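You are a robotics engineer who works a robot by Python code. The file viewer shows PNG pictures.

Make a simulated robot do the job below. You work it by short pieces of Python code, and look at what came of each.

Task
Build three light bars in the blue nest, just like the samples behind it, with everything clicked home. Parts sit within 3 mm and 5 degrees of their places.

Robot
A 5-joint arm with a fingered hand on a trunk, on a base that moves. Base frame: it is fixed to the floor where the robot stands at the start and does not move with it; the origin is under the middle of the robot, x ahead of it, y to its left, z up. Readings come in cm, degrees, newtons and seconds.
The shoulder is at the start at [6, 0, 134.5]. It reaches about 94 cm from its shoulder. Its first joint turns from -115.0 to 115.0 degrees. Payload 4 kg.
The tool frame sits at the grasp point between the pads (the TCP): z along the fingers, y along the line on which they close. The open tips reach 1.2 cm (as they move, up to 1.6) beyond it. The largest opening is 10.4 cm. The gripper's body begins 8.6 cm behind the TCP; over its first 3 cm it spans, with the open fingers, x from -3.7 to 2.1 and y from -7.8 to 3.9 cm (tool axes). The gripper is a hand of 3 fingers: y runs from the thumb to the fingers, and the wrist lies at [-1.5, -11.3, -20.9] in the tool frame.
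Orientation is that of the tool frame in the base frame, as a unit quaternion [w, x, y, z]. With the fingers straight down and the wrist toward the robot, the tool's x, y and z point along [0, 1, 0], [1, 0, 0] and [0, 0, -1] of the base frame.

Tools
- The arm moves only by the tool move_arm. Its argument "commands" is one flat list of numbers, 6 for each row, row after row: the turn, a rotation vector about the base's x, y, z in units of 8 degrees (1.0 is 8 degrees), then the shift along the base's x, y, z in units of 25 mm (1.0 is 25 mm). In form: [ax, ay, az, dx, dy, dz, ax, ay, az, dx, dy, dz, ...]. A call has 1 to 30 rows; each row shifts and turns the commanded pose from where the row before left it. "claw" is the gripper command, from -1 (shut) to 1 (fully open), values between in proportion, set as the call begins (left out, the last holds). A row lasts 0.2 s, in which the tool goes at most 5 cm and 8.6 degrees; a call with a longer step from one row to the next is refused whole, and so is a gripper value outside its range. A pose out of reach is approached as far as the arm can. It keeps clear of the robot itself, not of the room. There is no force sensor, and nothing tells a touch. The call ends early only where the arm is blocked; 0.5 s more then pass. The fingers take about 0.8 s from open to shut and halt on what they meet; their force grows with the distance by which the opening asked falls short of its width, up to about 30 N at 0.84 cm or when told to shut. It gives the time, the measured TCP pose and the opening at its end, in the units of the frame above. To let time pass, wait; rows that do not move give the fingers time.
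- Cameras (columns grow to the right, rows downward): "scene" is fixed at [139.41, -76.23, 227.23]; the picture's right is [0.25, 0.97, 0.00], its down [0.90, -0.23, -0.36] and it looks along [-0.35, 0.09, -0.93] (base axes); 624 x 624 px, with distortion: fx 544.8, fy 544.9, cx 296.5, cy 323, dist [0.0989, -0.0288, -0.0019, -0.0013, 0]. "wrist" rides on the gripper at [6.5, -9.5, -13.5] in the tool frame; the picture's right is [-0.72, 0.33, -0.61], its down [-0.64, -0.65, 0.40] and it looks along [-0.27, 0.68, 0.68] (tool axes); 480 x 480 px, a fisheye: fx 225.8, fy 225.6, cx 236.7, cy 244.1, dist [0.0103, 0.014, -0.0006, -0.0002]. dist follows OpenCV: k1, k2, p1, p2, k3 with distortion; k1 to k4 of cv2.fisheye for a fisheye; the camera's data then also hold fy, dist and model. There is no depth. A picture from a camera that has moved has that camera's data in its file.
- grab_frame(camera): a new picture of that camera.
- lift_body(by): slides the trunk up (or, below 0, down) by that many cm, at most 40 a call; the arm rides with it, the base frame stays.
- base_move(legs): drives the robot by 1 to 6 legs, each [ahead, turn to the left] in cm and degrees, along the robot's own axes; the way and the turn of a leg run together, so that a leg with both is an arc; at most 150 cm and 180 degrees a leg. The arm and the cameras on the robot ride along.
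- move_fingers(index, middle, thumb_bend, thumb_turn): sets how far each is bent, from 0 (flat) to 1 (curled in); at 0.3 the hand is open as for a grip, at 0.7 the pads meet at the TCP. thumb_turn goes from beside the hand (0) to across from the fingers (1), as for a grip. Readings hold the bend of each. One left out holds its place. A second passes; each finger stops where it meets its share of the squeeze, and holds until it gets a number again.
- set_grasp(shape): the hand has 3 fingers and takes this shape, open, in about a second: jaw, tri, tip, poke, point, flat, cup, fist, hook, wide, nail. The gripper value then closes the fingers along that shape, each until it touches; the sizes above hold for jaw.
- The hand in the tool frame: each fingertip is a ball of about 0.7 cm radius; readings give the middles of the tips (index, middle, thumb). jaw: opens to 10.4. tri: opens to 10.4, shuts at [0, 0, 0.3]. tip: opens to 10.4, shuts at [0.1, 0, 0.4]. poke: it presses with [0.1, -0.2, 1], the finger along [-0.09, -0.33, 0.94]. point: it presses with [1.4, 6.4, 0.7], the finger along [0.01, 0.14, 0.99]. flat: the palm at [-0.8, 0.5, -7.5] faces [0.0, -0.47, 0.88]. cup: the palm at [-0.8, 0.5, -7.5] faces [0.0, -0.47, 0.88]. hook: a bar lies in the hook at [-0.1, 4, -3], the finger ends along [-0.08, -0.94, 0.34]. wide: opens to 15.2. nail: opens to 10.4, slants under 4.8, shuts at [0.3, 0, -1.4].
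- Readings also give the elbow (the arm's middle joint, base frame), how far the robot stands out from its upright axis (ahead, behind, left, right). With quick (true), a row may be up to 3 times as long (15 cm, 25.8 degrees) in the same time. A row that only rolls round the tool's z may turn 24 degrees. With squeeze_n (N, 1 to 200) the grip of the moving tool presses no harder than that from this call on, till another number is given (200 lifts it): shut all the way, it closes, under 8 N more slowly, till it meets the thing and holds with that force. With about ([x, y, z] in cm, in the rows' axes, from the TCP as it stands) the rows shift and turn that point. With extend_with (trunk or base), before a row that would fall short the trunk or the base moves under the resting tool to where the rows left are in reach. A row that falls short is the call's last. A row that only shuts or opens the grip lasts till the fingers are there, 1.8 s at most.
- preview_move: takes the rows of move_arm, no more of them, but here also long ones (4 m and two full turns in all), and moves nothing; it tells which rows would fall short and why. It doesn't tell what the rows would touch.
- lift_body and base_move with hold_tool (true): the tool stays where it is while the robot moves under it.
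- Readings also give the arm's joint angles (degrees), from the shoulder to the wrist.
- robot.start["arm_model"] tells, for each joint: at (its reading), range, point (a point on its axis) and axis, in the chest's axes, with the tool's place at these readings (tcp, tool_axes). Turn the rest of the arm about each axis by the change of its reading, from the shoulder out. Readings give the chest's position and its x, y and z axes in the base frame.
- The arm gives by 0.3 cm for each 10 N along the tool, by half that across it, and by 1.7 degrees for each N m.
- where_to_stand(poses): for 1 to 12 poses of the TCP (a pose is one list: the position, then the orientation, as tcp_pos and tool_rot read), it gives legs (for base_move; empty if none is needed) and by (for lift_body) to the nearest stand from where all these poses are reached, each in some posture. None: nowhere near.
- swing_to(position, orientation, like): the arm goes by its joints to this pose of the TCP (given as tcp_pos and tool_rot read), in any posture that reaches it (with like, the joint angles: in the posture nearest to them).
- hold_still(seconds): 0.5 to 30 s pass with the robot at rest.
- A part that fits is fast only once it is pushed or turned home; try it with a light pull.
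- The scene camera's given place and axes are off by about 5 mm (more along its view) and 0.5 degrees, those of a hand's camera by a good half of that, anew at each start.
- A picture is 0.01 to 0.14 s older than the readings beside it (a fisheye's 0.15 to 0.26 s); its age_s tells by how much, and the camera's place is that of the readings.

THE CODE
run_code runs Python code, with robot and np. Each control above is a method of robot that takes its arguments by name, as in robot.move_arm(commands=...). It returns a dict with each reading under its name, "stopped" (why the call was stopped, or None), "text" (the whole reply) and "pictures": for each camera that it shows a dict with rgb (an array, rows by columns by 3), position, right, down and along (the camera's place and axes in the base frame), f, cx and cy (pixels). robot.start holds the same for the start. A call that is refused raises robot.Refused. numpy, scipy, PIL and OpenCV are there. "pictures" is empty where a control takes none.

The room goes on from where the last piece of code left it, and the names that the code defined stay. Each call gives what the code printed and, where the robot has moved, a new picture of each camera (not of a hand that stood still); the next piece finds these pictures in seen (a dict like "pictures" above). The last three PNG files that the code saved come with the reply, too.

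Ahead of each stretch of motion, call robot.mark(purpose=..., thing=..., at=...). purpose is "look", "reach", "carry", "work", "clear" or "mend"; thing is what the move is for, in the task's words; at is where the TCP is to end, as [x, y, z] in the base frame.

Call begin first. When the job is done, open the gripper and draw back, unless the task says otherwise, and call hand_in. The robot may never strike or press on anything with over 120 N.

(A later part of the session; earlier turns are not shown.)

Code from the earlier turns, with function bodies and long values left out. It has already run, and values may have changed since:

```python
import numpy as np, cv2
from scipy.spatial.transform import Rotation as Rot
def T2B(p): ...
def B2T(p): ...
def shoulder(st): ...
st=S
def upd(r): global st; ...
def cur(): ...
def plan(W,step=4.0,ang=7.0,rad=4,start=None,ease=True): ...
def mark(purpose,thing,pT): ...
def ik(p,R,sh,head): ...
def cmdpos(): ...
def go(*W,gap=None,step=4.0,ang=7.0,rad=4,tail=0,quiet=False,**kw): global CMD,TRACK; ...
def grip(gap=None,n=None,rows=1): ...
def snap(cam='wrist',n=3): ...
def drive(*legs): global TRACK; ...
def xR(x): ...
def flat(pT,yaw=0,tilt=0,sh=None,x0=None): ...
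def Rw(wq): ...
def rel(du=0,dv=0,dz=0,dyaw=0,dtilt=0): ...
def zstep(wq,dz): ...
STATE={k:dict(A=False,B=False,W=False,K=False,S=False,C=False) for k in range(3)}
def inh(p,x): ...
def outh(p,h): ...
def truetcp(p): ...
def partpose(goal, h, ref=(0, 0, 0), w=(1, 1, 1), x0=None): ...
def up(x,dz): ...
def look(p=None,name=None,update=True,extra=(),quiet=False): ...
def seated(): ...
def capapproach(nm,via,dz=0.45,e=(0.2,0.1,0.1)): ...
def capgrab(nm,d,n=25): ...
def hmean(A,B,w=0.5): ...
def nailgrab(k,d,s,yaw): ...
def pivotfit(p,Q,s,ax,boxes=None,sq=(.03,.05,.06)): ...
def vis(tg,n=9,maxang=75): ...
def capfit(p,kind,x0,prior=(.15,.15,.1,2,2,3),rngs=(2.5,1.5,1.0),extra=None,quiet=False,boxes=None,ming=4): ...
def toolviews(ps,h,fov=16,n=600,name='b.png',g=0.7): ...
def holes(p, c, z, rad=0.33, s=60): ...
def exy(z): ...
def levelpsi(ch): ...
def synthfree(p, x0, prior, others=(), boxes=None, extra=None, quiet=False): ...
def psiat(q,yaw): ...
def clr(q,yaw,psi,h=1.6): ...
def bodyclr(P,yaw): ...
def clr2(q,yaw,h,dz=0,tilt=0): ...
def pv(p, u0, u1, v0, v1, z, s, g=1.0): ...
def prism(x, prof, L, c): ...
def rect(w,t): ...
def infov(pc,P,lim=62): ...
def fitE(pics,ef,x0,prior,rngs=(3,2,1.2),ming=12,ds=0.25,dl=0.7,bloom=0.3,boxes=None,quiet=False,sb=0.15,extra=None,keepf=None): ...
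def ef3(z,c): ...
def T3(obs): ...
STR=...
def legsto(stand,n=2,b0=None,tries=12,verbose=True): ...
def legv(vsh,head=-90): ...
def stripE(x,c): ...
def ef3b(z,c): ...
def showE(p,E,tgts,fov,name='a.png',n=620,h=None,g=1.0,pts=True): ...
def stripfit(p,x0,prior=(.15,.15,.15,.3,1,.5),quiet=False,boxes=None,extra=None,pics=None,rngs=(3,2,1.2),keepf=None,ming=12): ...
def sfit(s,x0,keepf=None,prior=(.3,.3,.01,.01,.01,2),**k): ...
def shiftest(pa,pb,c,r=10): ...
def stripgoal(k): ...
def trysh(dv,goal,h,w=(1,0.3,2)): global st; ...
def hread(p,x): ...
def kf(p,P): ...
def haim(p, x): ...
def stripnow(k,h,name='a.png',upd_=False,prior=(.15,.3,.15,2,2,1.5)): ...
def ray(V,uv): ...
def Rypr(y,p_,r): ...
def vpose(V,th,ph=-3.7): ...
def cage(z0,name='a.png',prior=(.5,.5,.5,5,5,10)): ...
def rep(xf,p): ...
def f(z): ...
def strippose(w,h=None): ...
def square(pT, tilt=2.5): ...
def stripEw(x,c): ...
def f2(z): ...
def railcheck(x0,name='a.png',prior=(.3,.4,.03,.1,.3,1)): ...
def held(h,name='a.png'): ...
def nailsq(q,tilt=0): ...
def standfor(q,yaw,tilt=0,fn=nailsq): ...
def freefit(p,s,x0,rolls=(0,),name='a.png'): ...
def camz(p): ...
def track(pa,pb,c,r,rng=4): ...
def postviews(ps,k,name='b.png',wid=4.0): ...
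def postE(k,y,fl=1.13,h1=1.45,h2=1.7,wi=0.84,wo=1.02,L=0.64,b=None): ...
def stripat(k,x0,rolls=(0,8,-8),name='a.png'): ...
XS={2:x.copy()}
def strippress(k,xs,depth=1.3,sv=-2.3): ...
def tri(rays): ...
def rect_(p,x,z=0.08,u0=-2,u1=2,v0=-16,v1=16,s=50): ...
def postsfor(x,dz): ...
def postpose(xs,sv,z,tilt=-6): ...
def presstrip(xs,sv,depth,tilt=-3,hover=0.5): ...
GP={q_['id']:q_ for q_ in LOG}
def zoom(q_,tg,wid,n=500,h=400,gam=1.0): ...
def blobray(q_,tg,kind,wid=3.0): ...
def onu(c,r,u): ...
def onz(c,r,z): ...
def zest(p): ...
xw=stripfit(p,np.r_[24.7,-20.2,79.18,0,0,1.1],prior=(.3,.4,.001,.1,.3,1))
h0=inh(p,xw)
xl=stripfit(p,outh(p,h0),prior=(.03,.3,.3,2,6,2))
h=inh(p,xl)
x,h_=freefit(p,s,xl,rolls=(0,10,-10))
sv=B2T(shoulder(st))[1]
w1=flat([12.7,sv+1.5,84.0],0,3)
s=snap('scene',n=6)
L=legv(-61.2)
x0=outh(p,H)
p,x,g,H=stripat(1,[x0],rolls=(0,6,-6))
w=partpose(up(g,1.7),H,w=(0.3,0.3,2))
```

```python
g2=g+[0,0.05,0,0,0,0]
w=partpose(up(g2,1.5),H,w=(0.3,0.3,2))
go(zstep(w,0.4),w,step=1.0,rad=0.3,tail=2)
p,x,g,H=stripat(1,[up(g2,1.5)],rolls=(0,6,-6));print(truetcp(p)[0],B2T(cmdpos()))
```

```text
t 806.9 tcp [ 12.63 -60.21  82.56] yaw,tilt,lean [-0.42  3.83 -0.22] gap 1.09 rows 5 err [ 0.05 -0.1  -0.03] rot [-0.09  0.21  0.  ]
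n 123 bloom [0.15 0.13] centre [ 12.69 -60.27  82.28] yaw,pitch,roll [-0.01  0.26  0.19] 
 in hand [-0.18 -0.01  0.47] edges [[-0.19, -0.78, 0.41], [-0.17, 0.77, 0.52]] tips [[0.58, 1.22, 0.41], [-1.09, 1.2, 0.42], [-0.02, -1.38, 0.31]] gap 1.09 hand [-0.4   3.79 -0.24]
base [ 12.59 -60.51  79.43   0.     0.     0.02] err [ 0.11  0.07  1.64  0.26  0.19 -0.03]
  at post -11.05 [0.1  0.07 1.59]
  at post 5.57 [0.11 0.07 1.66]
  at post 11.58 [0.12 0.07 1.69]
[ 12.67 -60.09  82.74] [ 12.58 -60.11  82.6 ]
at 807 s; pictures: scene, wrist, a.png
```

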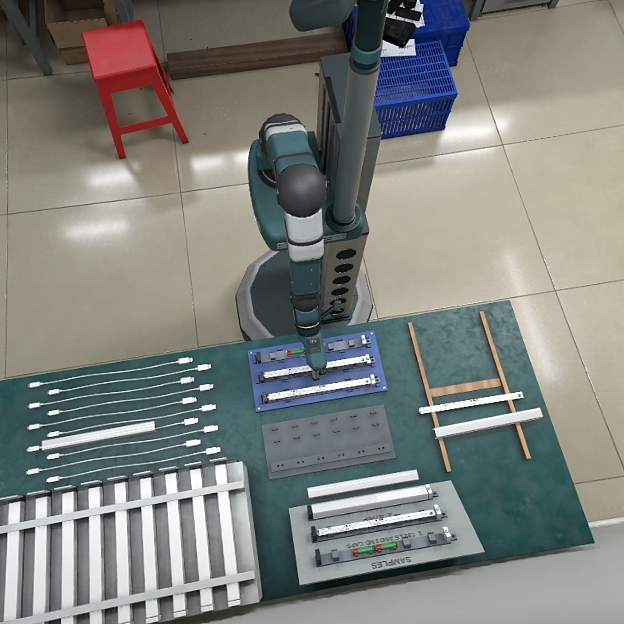

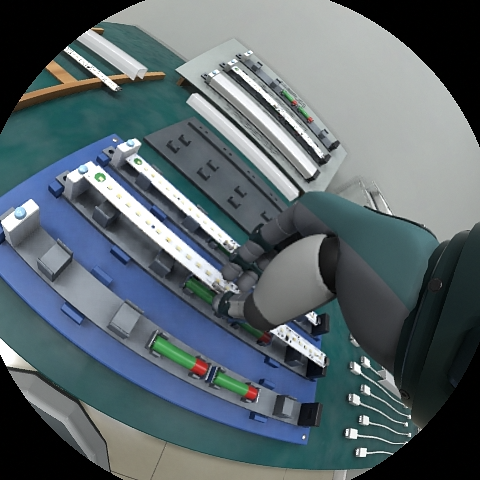

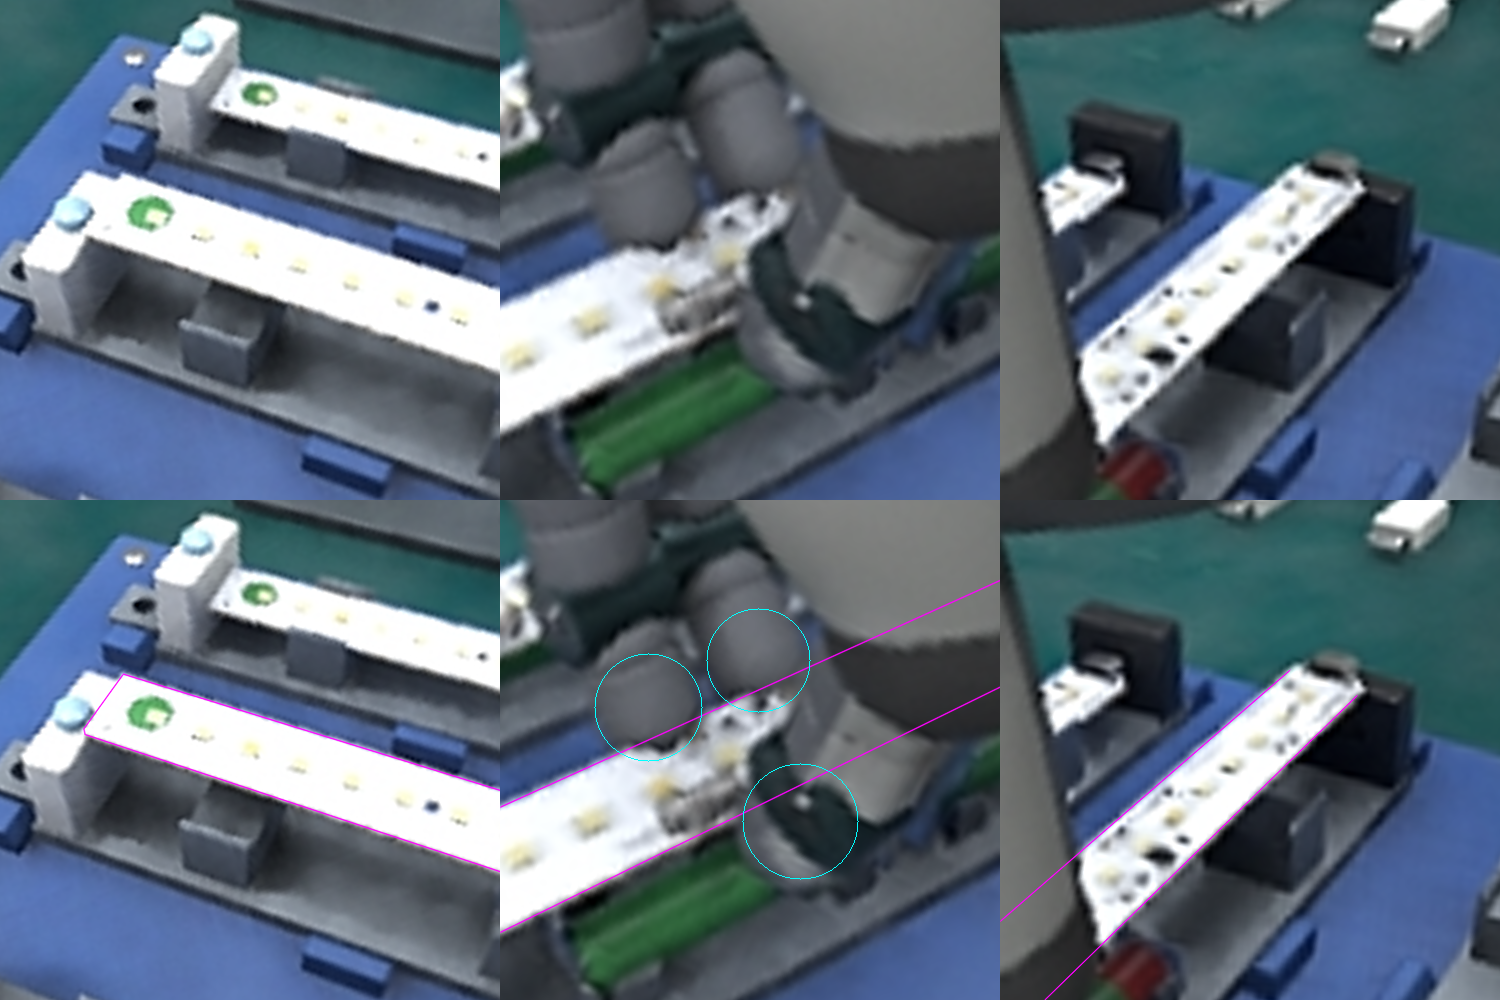

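```python
go(rel(du=-0.09,dz=-0.9),step=0.35,tail=2)
p,x,g,H=stripat(1,[x-[0.08,0,0.9,0,0,0]],rolls=(0,6,-6));print(truetcp(p)[0],B2T(cmdpos()))
postviews([GP['W304']],2,'b.png');postviews([p],1,'c.png')
```

```text
t 808.2 tcp [ 12.54 -60.01  81.69] yaw,tilt,lean [-0.42  3.9  -0.13] gap 1.09 rows 6 err [ 0.05  0.1  -0.01] rot [0.08 0.13 0.01]
n 129 bloom [0.15 0.12] centre [ 12.56 -60.26  81.31] yaw,pitch,roll [ 0.    0.28 -0.2 ] 
 in hand [-0.19 -0.02  0.44] edges [[-0.2, -0.8, 0.4], [-0.18, 0.76, 0.49]] tips [[0.58, 1.22, 0.41], [-1.09, 1.2, 0.42], [-0.02, -1.38, 0.31]] gap 1.09 hand [-0.41  3.78 -0.24]
base [ 12.58 -60.52  79.43   0.     0.     0.03] err [-0.02  0.09  0.67  0.28 -0.2  -0.02]
  at post -11.05 [-0.02  0.09  0.61]
  at post 5.57 [-0.02  0.09  0.69]
  at post 11.58 [-0.02  0.09  0.72]
[ 12.56 -60.07  81.75] [ 12.5  -60.12  81.7 ]
at 808 s; pictures: scene, wrist, a.png, b.png, c.png
```

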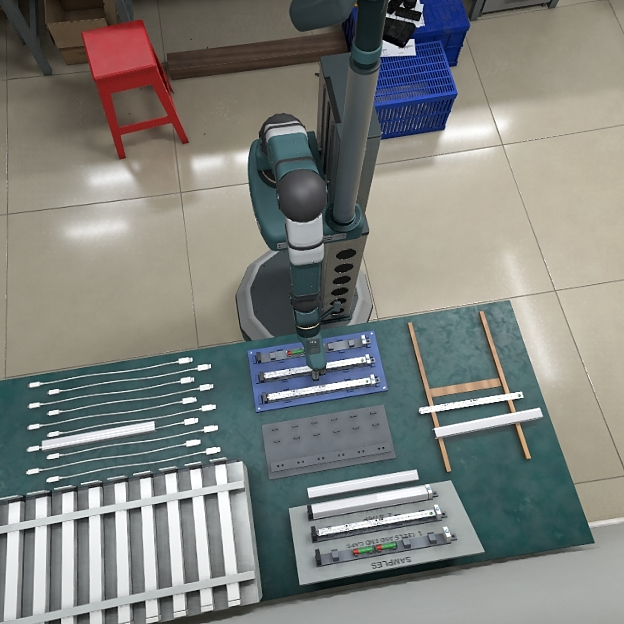

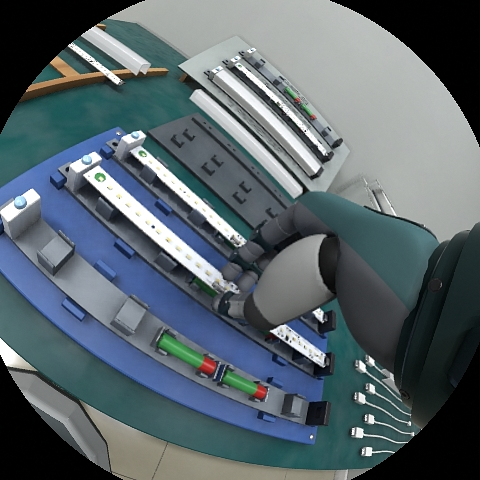

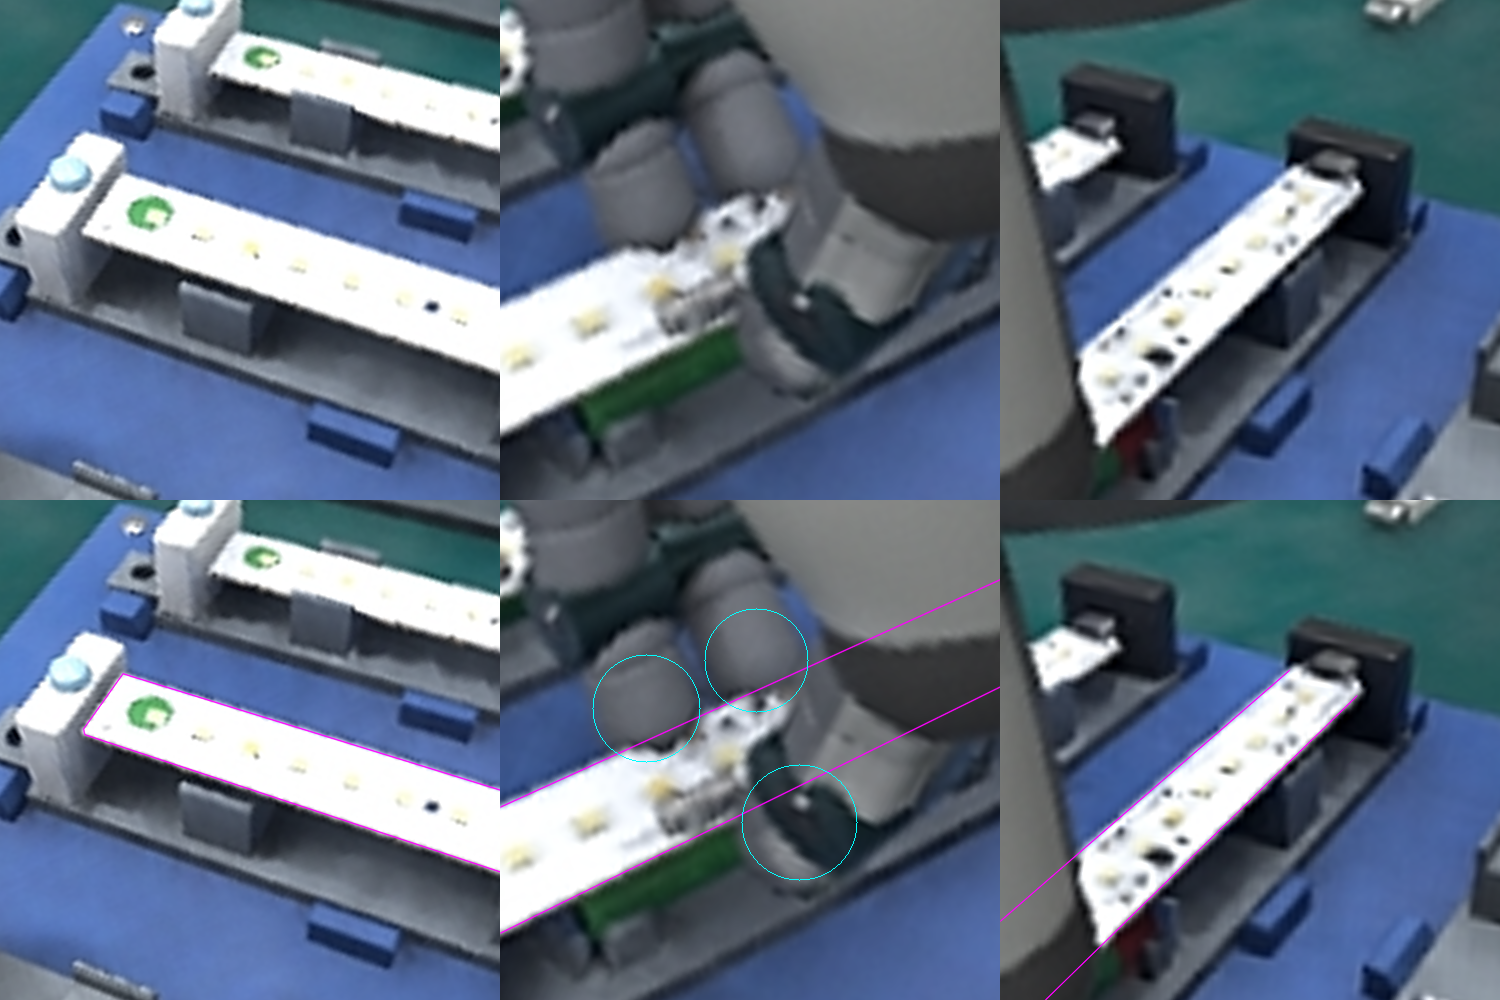

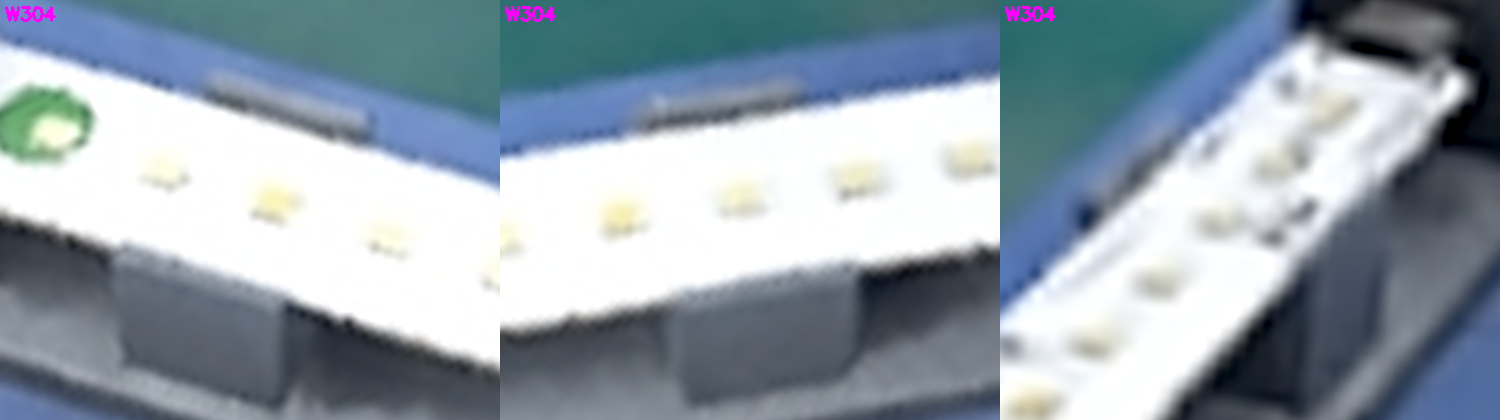

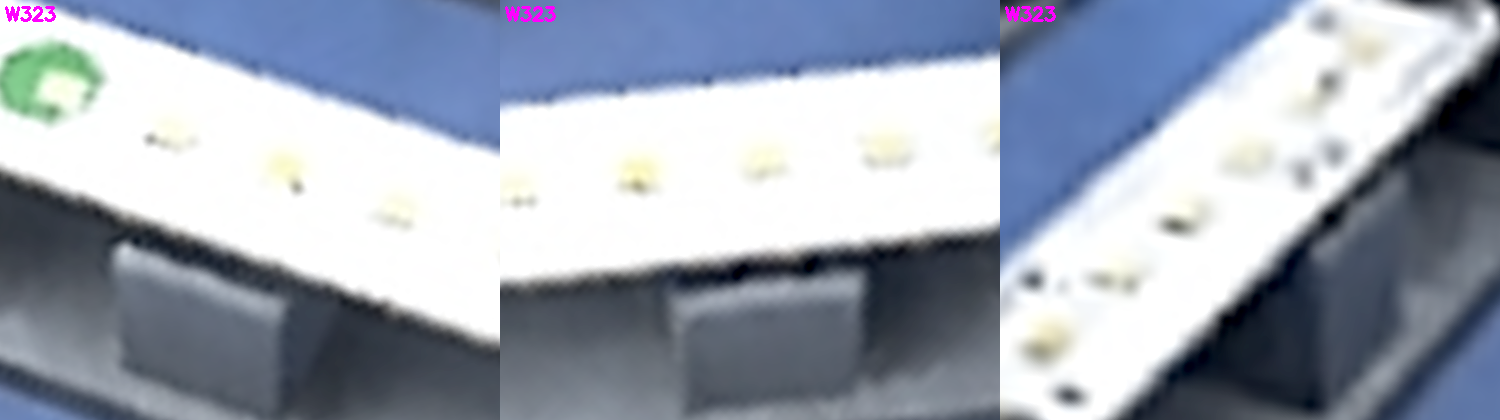

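```python
go(rel(du=0.04,dz=-0.48),step=0.25,tail=2)
p,x,g,H=stripat(1,[x-[-0.03,0,0.48,0,0,0]],rolls=(0,6,-6));print(truetcp(p)[0],B2T(cmdpos()))
postviews([p],1,'c.png')
```

```text
t 809.2 tcp [ 12.48 -60.08  81.22] yaw,tilt,lean [-0.42  3.9  -0.13] gap 1.09 rows 5 err [-0.05  0.04  0.  ] rot [0.08 0.13 0.01]
n 129 bloom [0.15 0.12] centre [ 12.57 -60.25  80.86] yaw,pitch,roll [-0.    0.77  0.45] 
 in hand [-0.21 -0.02  0.44] edges [[-0.22, -0.8, 0.38], [-0.2, 0.76, 0.5]] tips [[0.58, 1.22, 0.41], [-1.09, 1.2, 0.42], [0.0, -1.25, 0.32]] gap 1.09 hand [-0.38  3.79 -0.2 ]
base [ 12.58 -60.5   79.43   0.     0.     0.02] err [-0.01  0.08  0.22  0.77  0.45 -0.01]
  at post -11.05 [-0.01  0.08  0.07]
  at post 5.57 [-0.01  0.08  0.29]
  at post 11.58 [-0.01  0.08  0.37]
[ 12.56 -60.04  81.3 ] [ 12.54 -60.11  81.21]
at 809 s; pictures: scene, wrist, a.png, c.png
```

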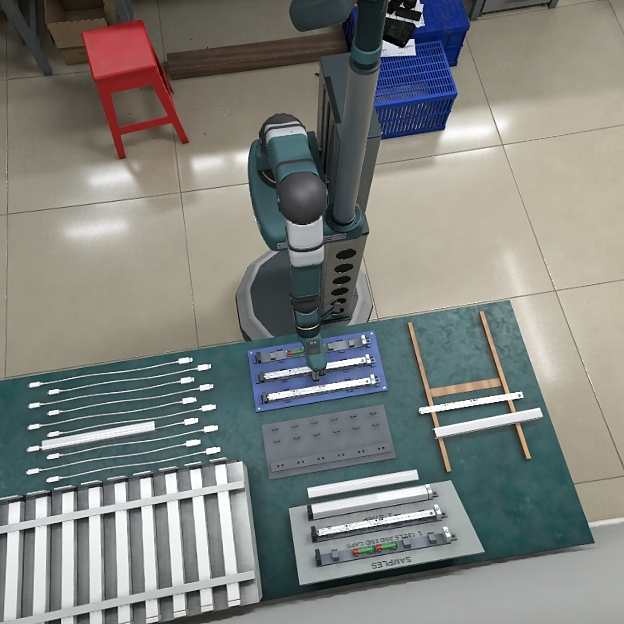

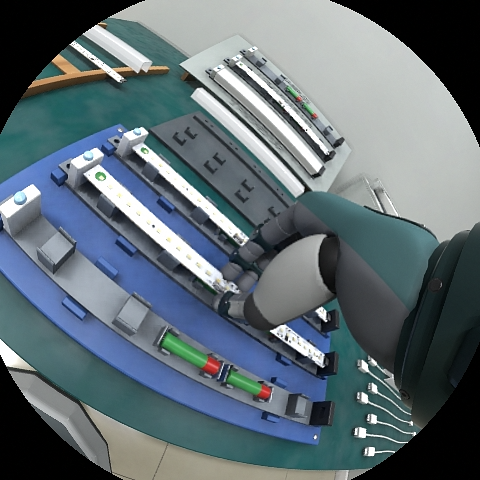

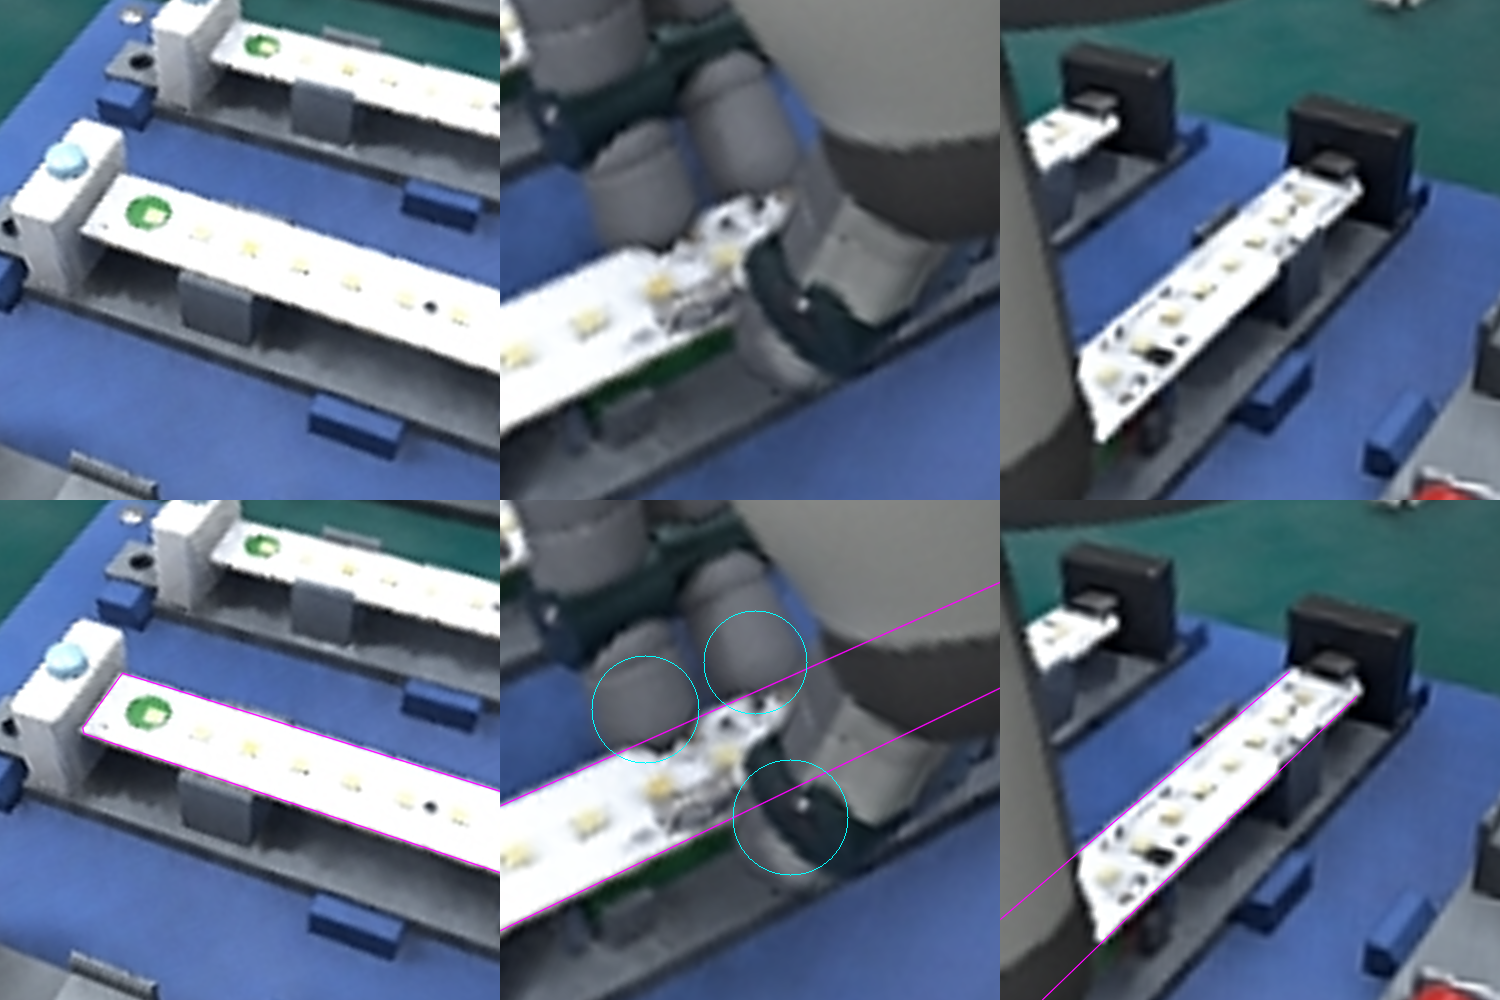

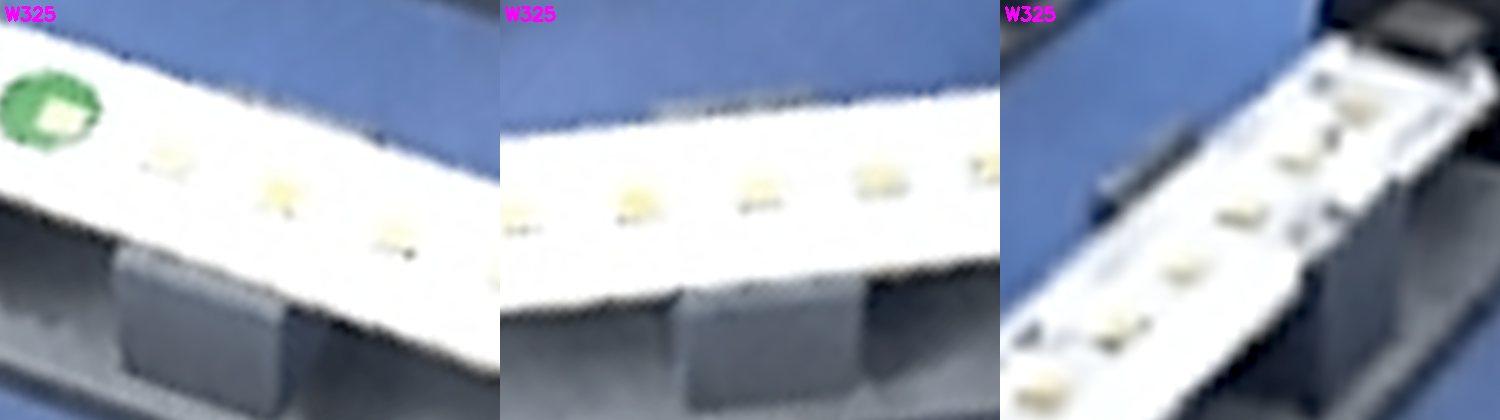

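```python
go(rel(du=0.09,dz=-0.05),step=0.25,tail=2)
p,x,g,H=stripat(1,[x],rolls=(0,6,-6));print(truetcp(p)[0],B2T(cmdpos()))
postviews([p],1,'c.png')
```

```text
t 809.9 tcp [ 12.58 -60.04  81.19] yaw,tilt,lean [-0.42  3.9  -0.13] gap 1.11 rows 3 err [-0.05  0.07  0.03] rot [0.08 0.13 0.01]
n 129 bloom [0.15 0.13] centre [ 12.58 -60.27  80.72] yaw,pitch,roll [-0.03  0.06  0.77] 
 in hand [-0.24 -0.02  0.43] edges [[-0.24, -0.8, 0.37], [-0.23, 0.76, 0.49]] tips [[0.58, 1.22, 0.41], [-1.12, 1.17, 0.29], [-0.05, -1.36, 0.25]] gap 1.11 hand [-0.41  3.74 -0.21]
base [ 12.58 -60.52  79.43   0.     0.     0.01] err [-0.    0.08  0.08  0.06  0.77 -0.04]
  at post -11.05 [-0.01  0.08  0.07]
  at post 5.57 [0.   0.08 0.09]
  at post 11.58 [0.01 0.08 0.09]
[ 12.57 -60.03  81.15] [ 12.63 -60.12  81.16]
at 810 s; pictures: scene, wrist, a.png, c.png
```

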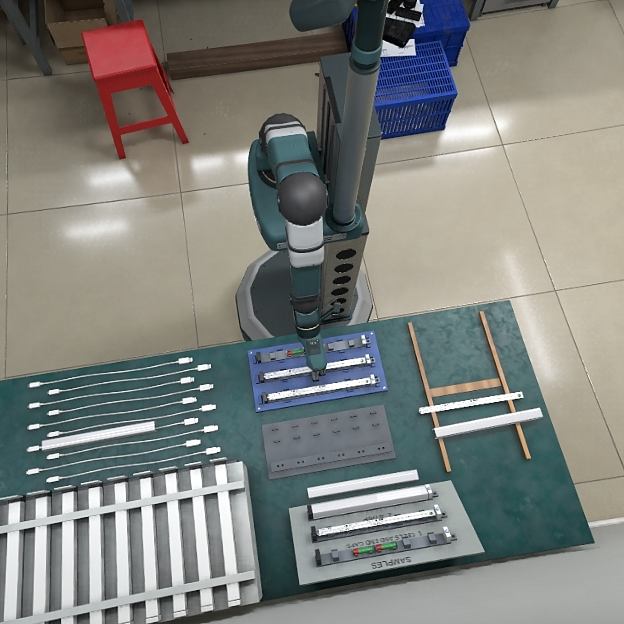

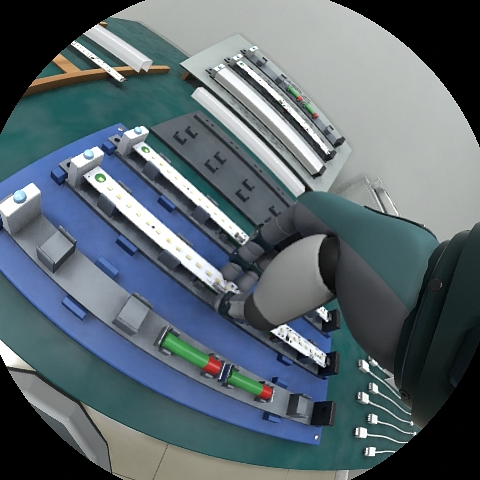

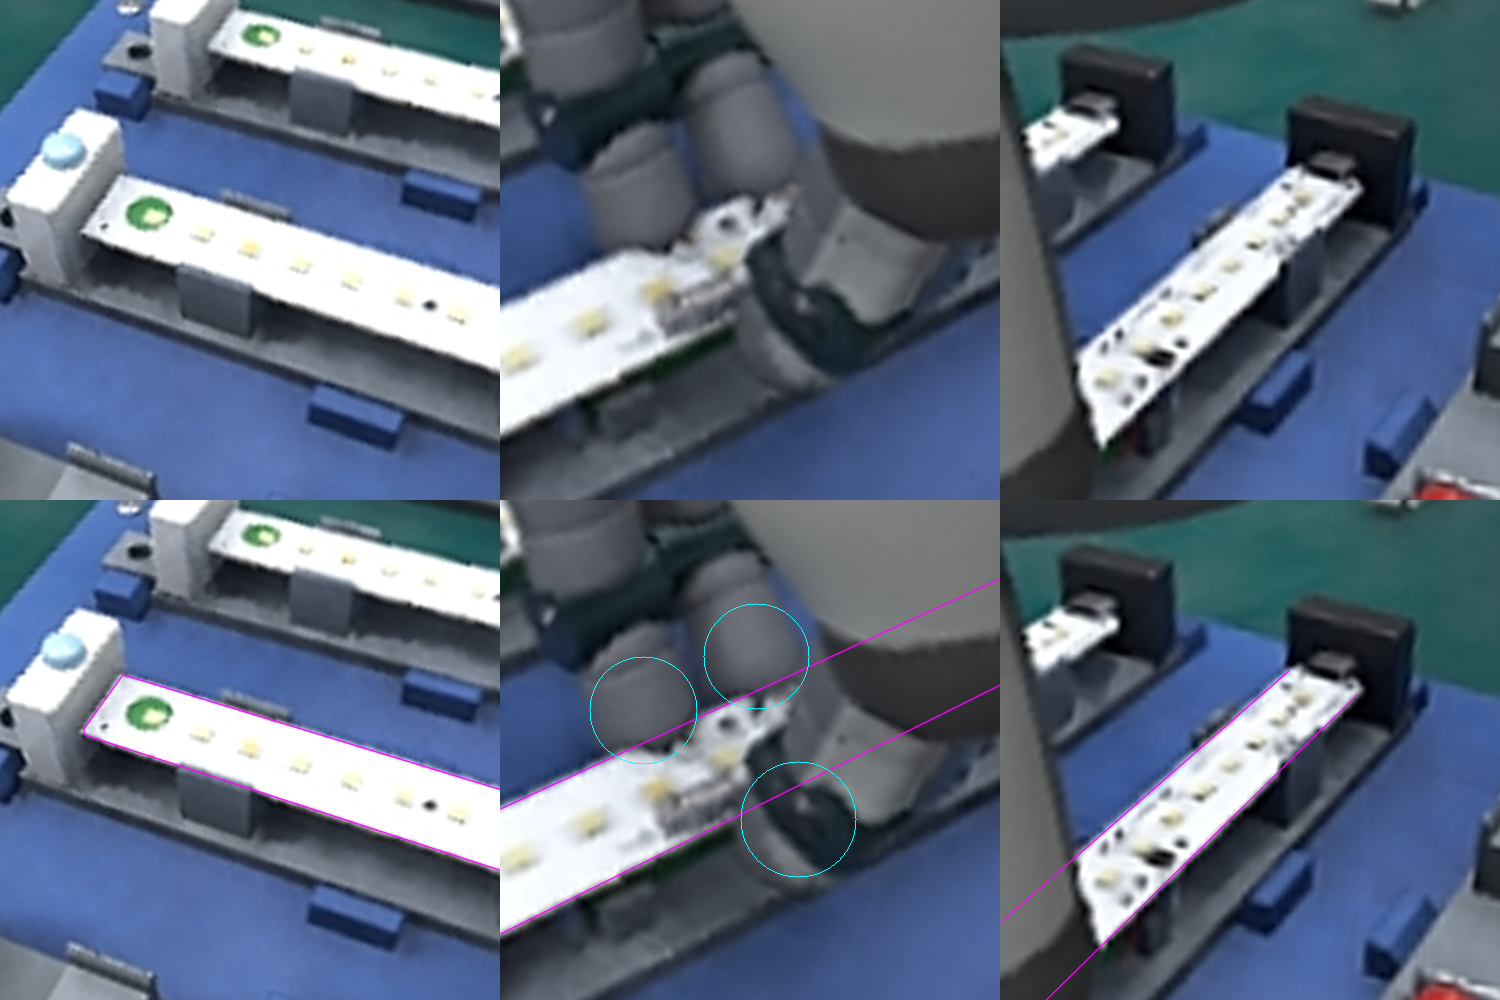

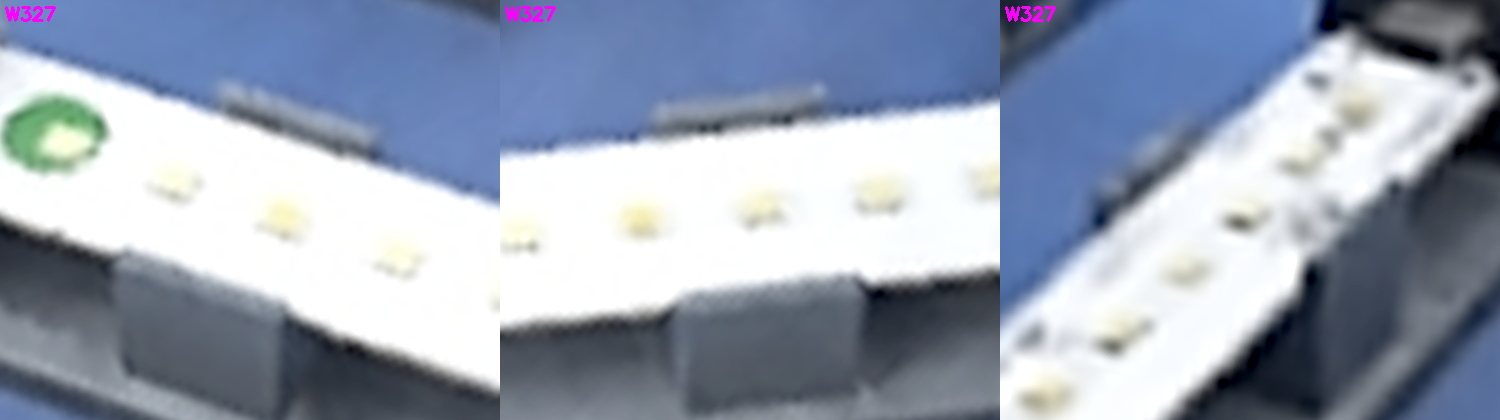

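```python
mark('clear','LED strip',B2T(cur()[0]))
grip(2.3,rows=3)
p,x,g,h=stripat(1,[x],rolls=(0,8));XS[1]=x.copy()
postviews([p],1,'c.png')
```

```text
t 811.5 tcp [ 12.62 -60.04  81.19] [-0.42  3.9  -0.13] gap 2.18 bend [0.61, 0.61, 0.61, 1.0] tips [[0.6, 1.82, 0.38], [-1.15, 1.87, 0.43], [0.06, -2.01, 0.32]]
n 132 bloom [0.15 0.13] centre [ 12.6  -60.28  80.69] yaw,pitch,roll [ 0.06 -0.06  1.58] 
 in hand [-0.25 -0.04  0.48] edges [[-0.25, -0.82, 0.4], [-0.24, 0.74, 0.55]] tips [[0.6, 1.82, 0.38], [-1.15, 1.87, 0.43], [0.06, -2.01, 0.32]] gap 2.18 hand [-0.4   3.78 -0.21]
base [ 12.58 -60.53  79.43   0.     0.     0.02] err [ 0.01  0.08  0.05 -0.06  1.58  0.04]
  at post -11.05 [0.02 0.08 0.06]
  at post 5.57 [0.01 0.08 0.04]
  at post 11.58 [0.01 0.08 0.03]
at 812 s; pictures: scene, wrist, a.png, c.png
```

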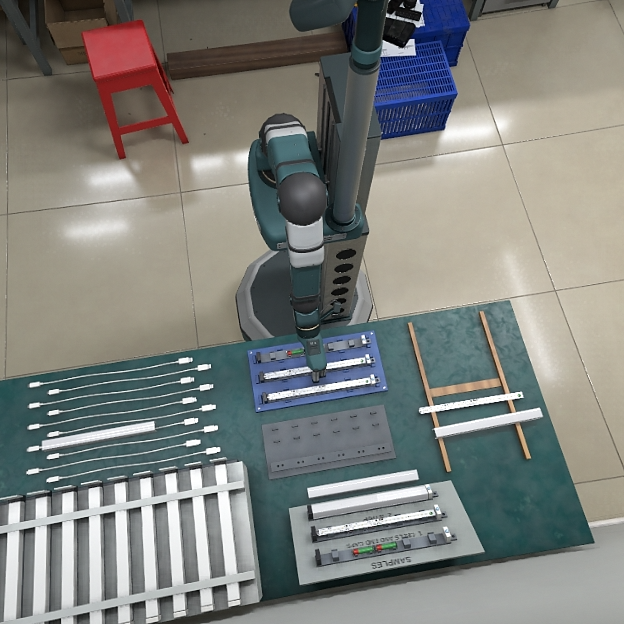

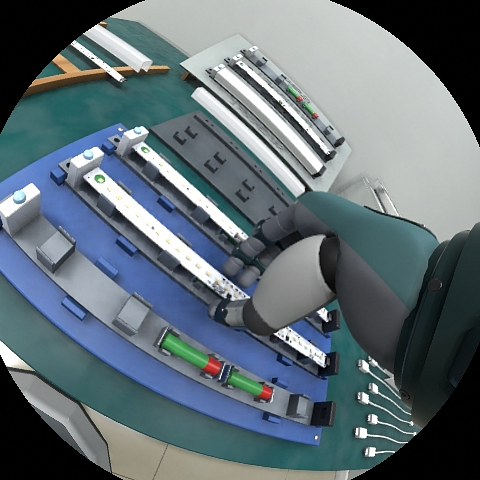

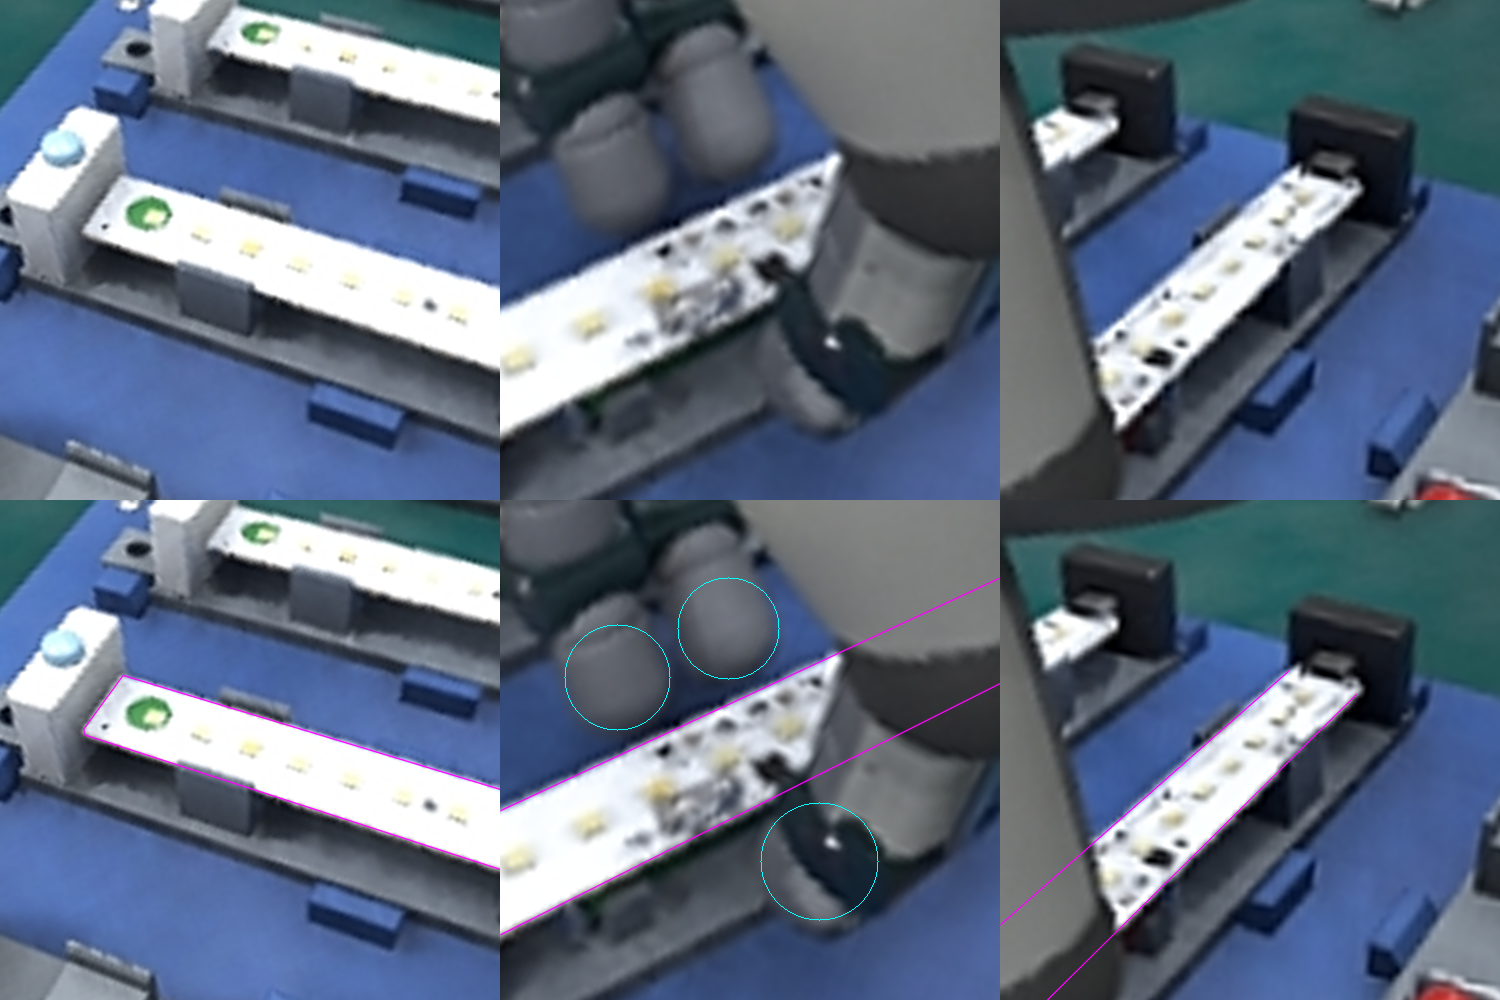

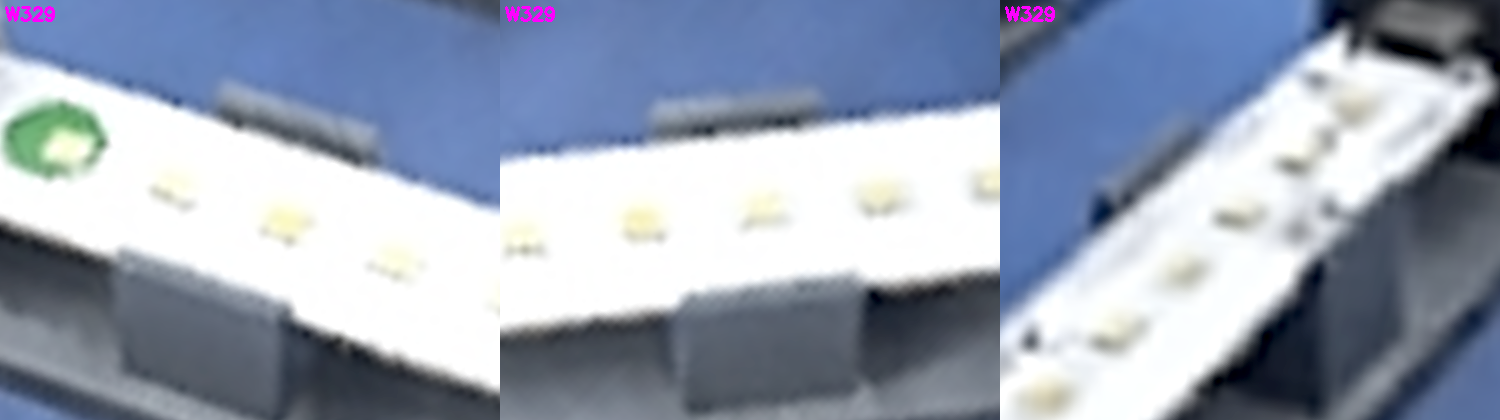

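```python
STATE[1]['S']=True
for z in(81.1,84.2):
    for tl in(2,4,6):
        w=square([6.8,-60.1,z],tl)
        try: print(z,tl,ik(T2B(w[:3]),Rw(w),shoulder(st)) if False else '',end=' ')
        except Exception as e: print(e)
        rows,end=plan([w],4,7,1,(cmdpos(),cur()[1]));print(robot.preview_move(commands=[float(a) for a in rows.ravel()])['text'][:200])
```

```text
81.1 2  every row is in reach
fingertips at the last pose, as now bent (base frame): [[95.3, -59.4, 80.8], [95.1, -61.1, 80.8], [91.4, -59.6, 80.7]]
81.1 4  every row is in reach
fingertips at the last pose, as now bent (base frame): [[95.3, -59.4, 80.8], [95.1, -61.1, 80.8], [91.4, -59.6, 80.7]]
81.1 6  every row is in reach
fingertips at the last pose, as now bent (base frame): [[95.3, -59.4, 80.9], [95.1, -61.1, 80.9], [91.5, -59.6, 80.6]]
84.2 2  every row is in reach
fingertips at the last pose, as now bent (base frame): [[95.3, -59.4, 83.9], [95.1, -61.1, 83.9], [91.4, -59.6, 83.8]]
84.2 4  every row is in reach
fingertips at the last pose, as now bent (base frame): [[95.3, -59.4, 83.9], [95.1, -61.1, 83.9], [91.4, -59.6, 83.8]]
84.2 6  every row is in reach
fingertips at the last pose, as now bent (base frame): [[95.3, -59.4, 84.0], [95.1, -61.1, 84.0], [91.5, -59.6, 83.7]]
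at 812 s; pictures: scene, wrist
```

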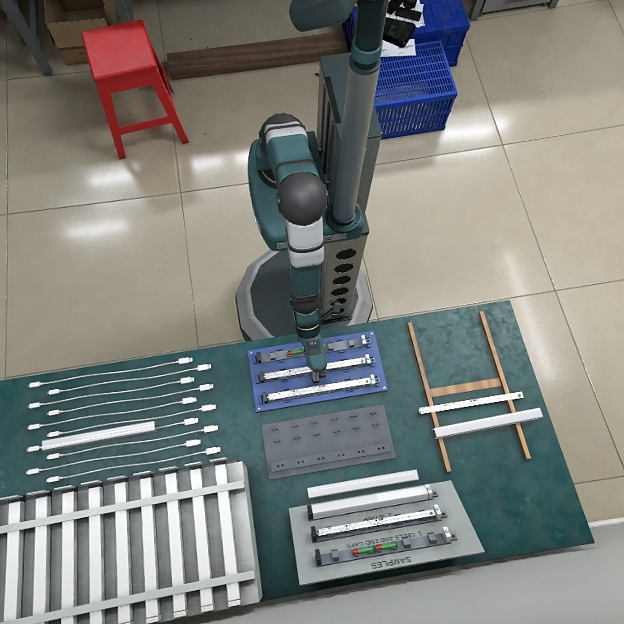

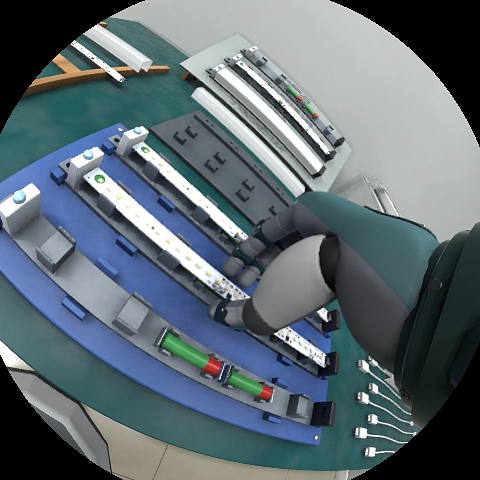

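```python
q=np.array([28.75,-20.03,79.67]);mark('reach','LED strip',q)
sv=B2T(shoulder(st))[1]
vs=standfor(q,0,3,fn=square)
w1=square([28.7,sv+(q[1]-vs),83.8],3)
go(rel(dz=2.5),w1,step=3,rad=1)
drive(legv(vs))
print(B2T(shoulder(st)),B2T(cur()[0]))
s=snap('scene',n=6);xs=sfit(s,np.r_[STR[2][:2],79.18,0,0,0],keepf=kf,prior=(.3,.3,.01,.01,.01,3))
wq=flat(q,xs[5],3)
go(zstep(wq,2.4),zstep(wq,0.9),step=1.5,rad=0.6,tail=2)
p,s,xw=railcheck(np.r_[STR[2][:2],79.18,0,0,0.04])
```

```text
t 813.6 tcp [ 28.81 -59.52  83.82] yaw,tilt,lean [-0.02  2.91  0.13] gap 2.19 rows 8 err [0.11 0.01 0.02] rot [ 0.13  0.08 -0.02]
t 816.1 tcpT [ 28.72 -20.35  83.9 ] al,th,ph,off [-1.34 40.08  0.14  0.12] gap 2.19 shT [-34.7  -20.42 118.47] head -90.63 q [-89.4, 57.6, 0.0, 93.9, 0.0, -11.6, -0.1]
[-34.7  -20.42 118.47] [ 28.72 -20.35  83.9 ]
fit [ 28.75 -20.29  79.18  -0.    -0.    -0.1 ] 
 sd [0.01 0.05 0.01 0.01 0.01 0.07] bloom [0.19] n [95] mad 0.10
t 817.4 tcp [ 28.91 -20.04  80.45] yaw,tilt,lean [-0.33  2.95 -0.51] gap 2.19 rows 6 err [ 0.16 -0.01 -0.12] rot [ 0.17  0.05 -0.22]
fit [ 28.75 -20.29  79.18  -0.     0.    -0.09] 
 sd [0.01 0.05 0.01 0.01 0.01 0.07] bloom [0.19] n [96] mad 0.10
fit [ 28.92 -20.31  79.18   0.     0.01   0.02] 
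 sd [0.02 0.02 0.03 0.1  0.29 0.08] bloom [0.12] n [69] mad 0.07
tcp [ 29.18 -20.08  80.6 ] tips [[31.02, -19.5, 80.32], [31.06, -21.25, 80.28], [27.19, -20.02, 80.18]] hand [-0.26  3.05 -0.45]
at 817 s; pictures: scene, wrist, a.png
```

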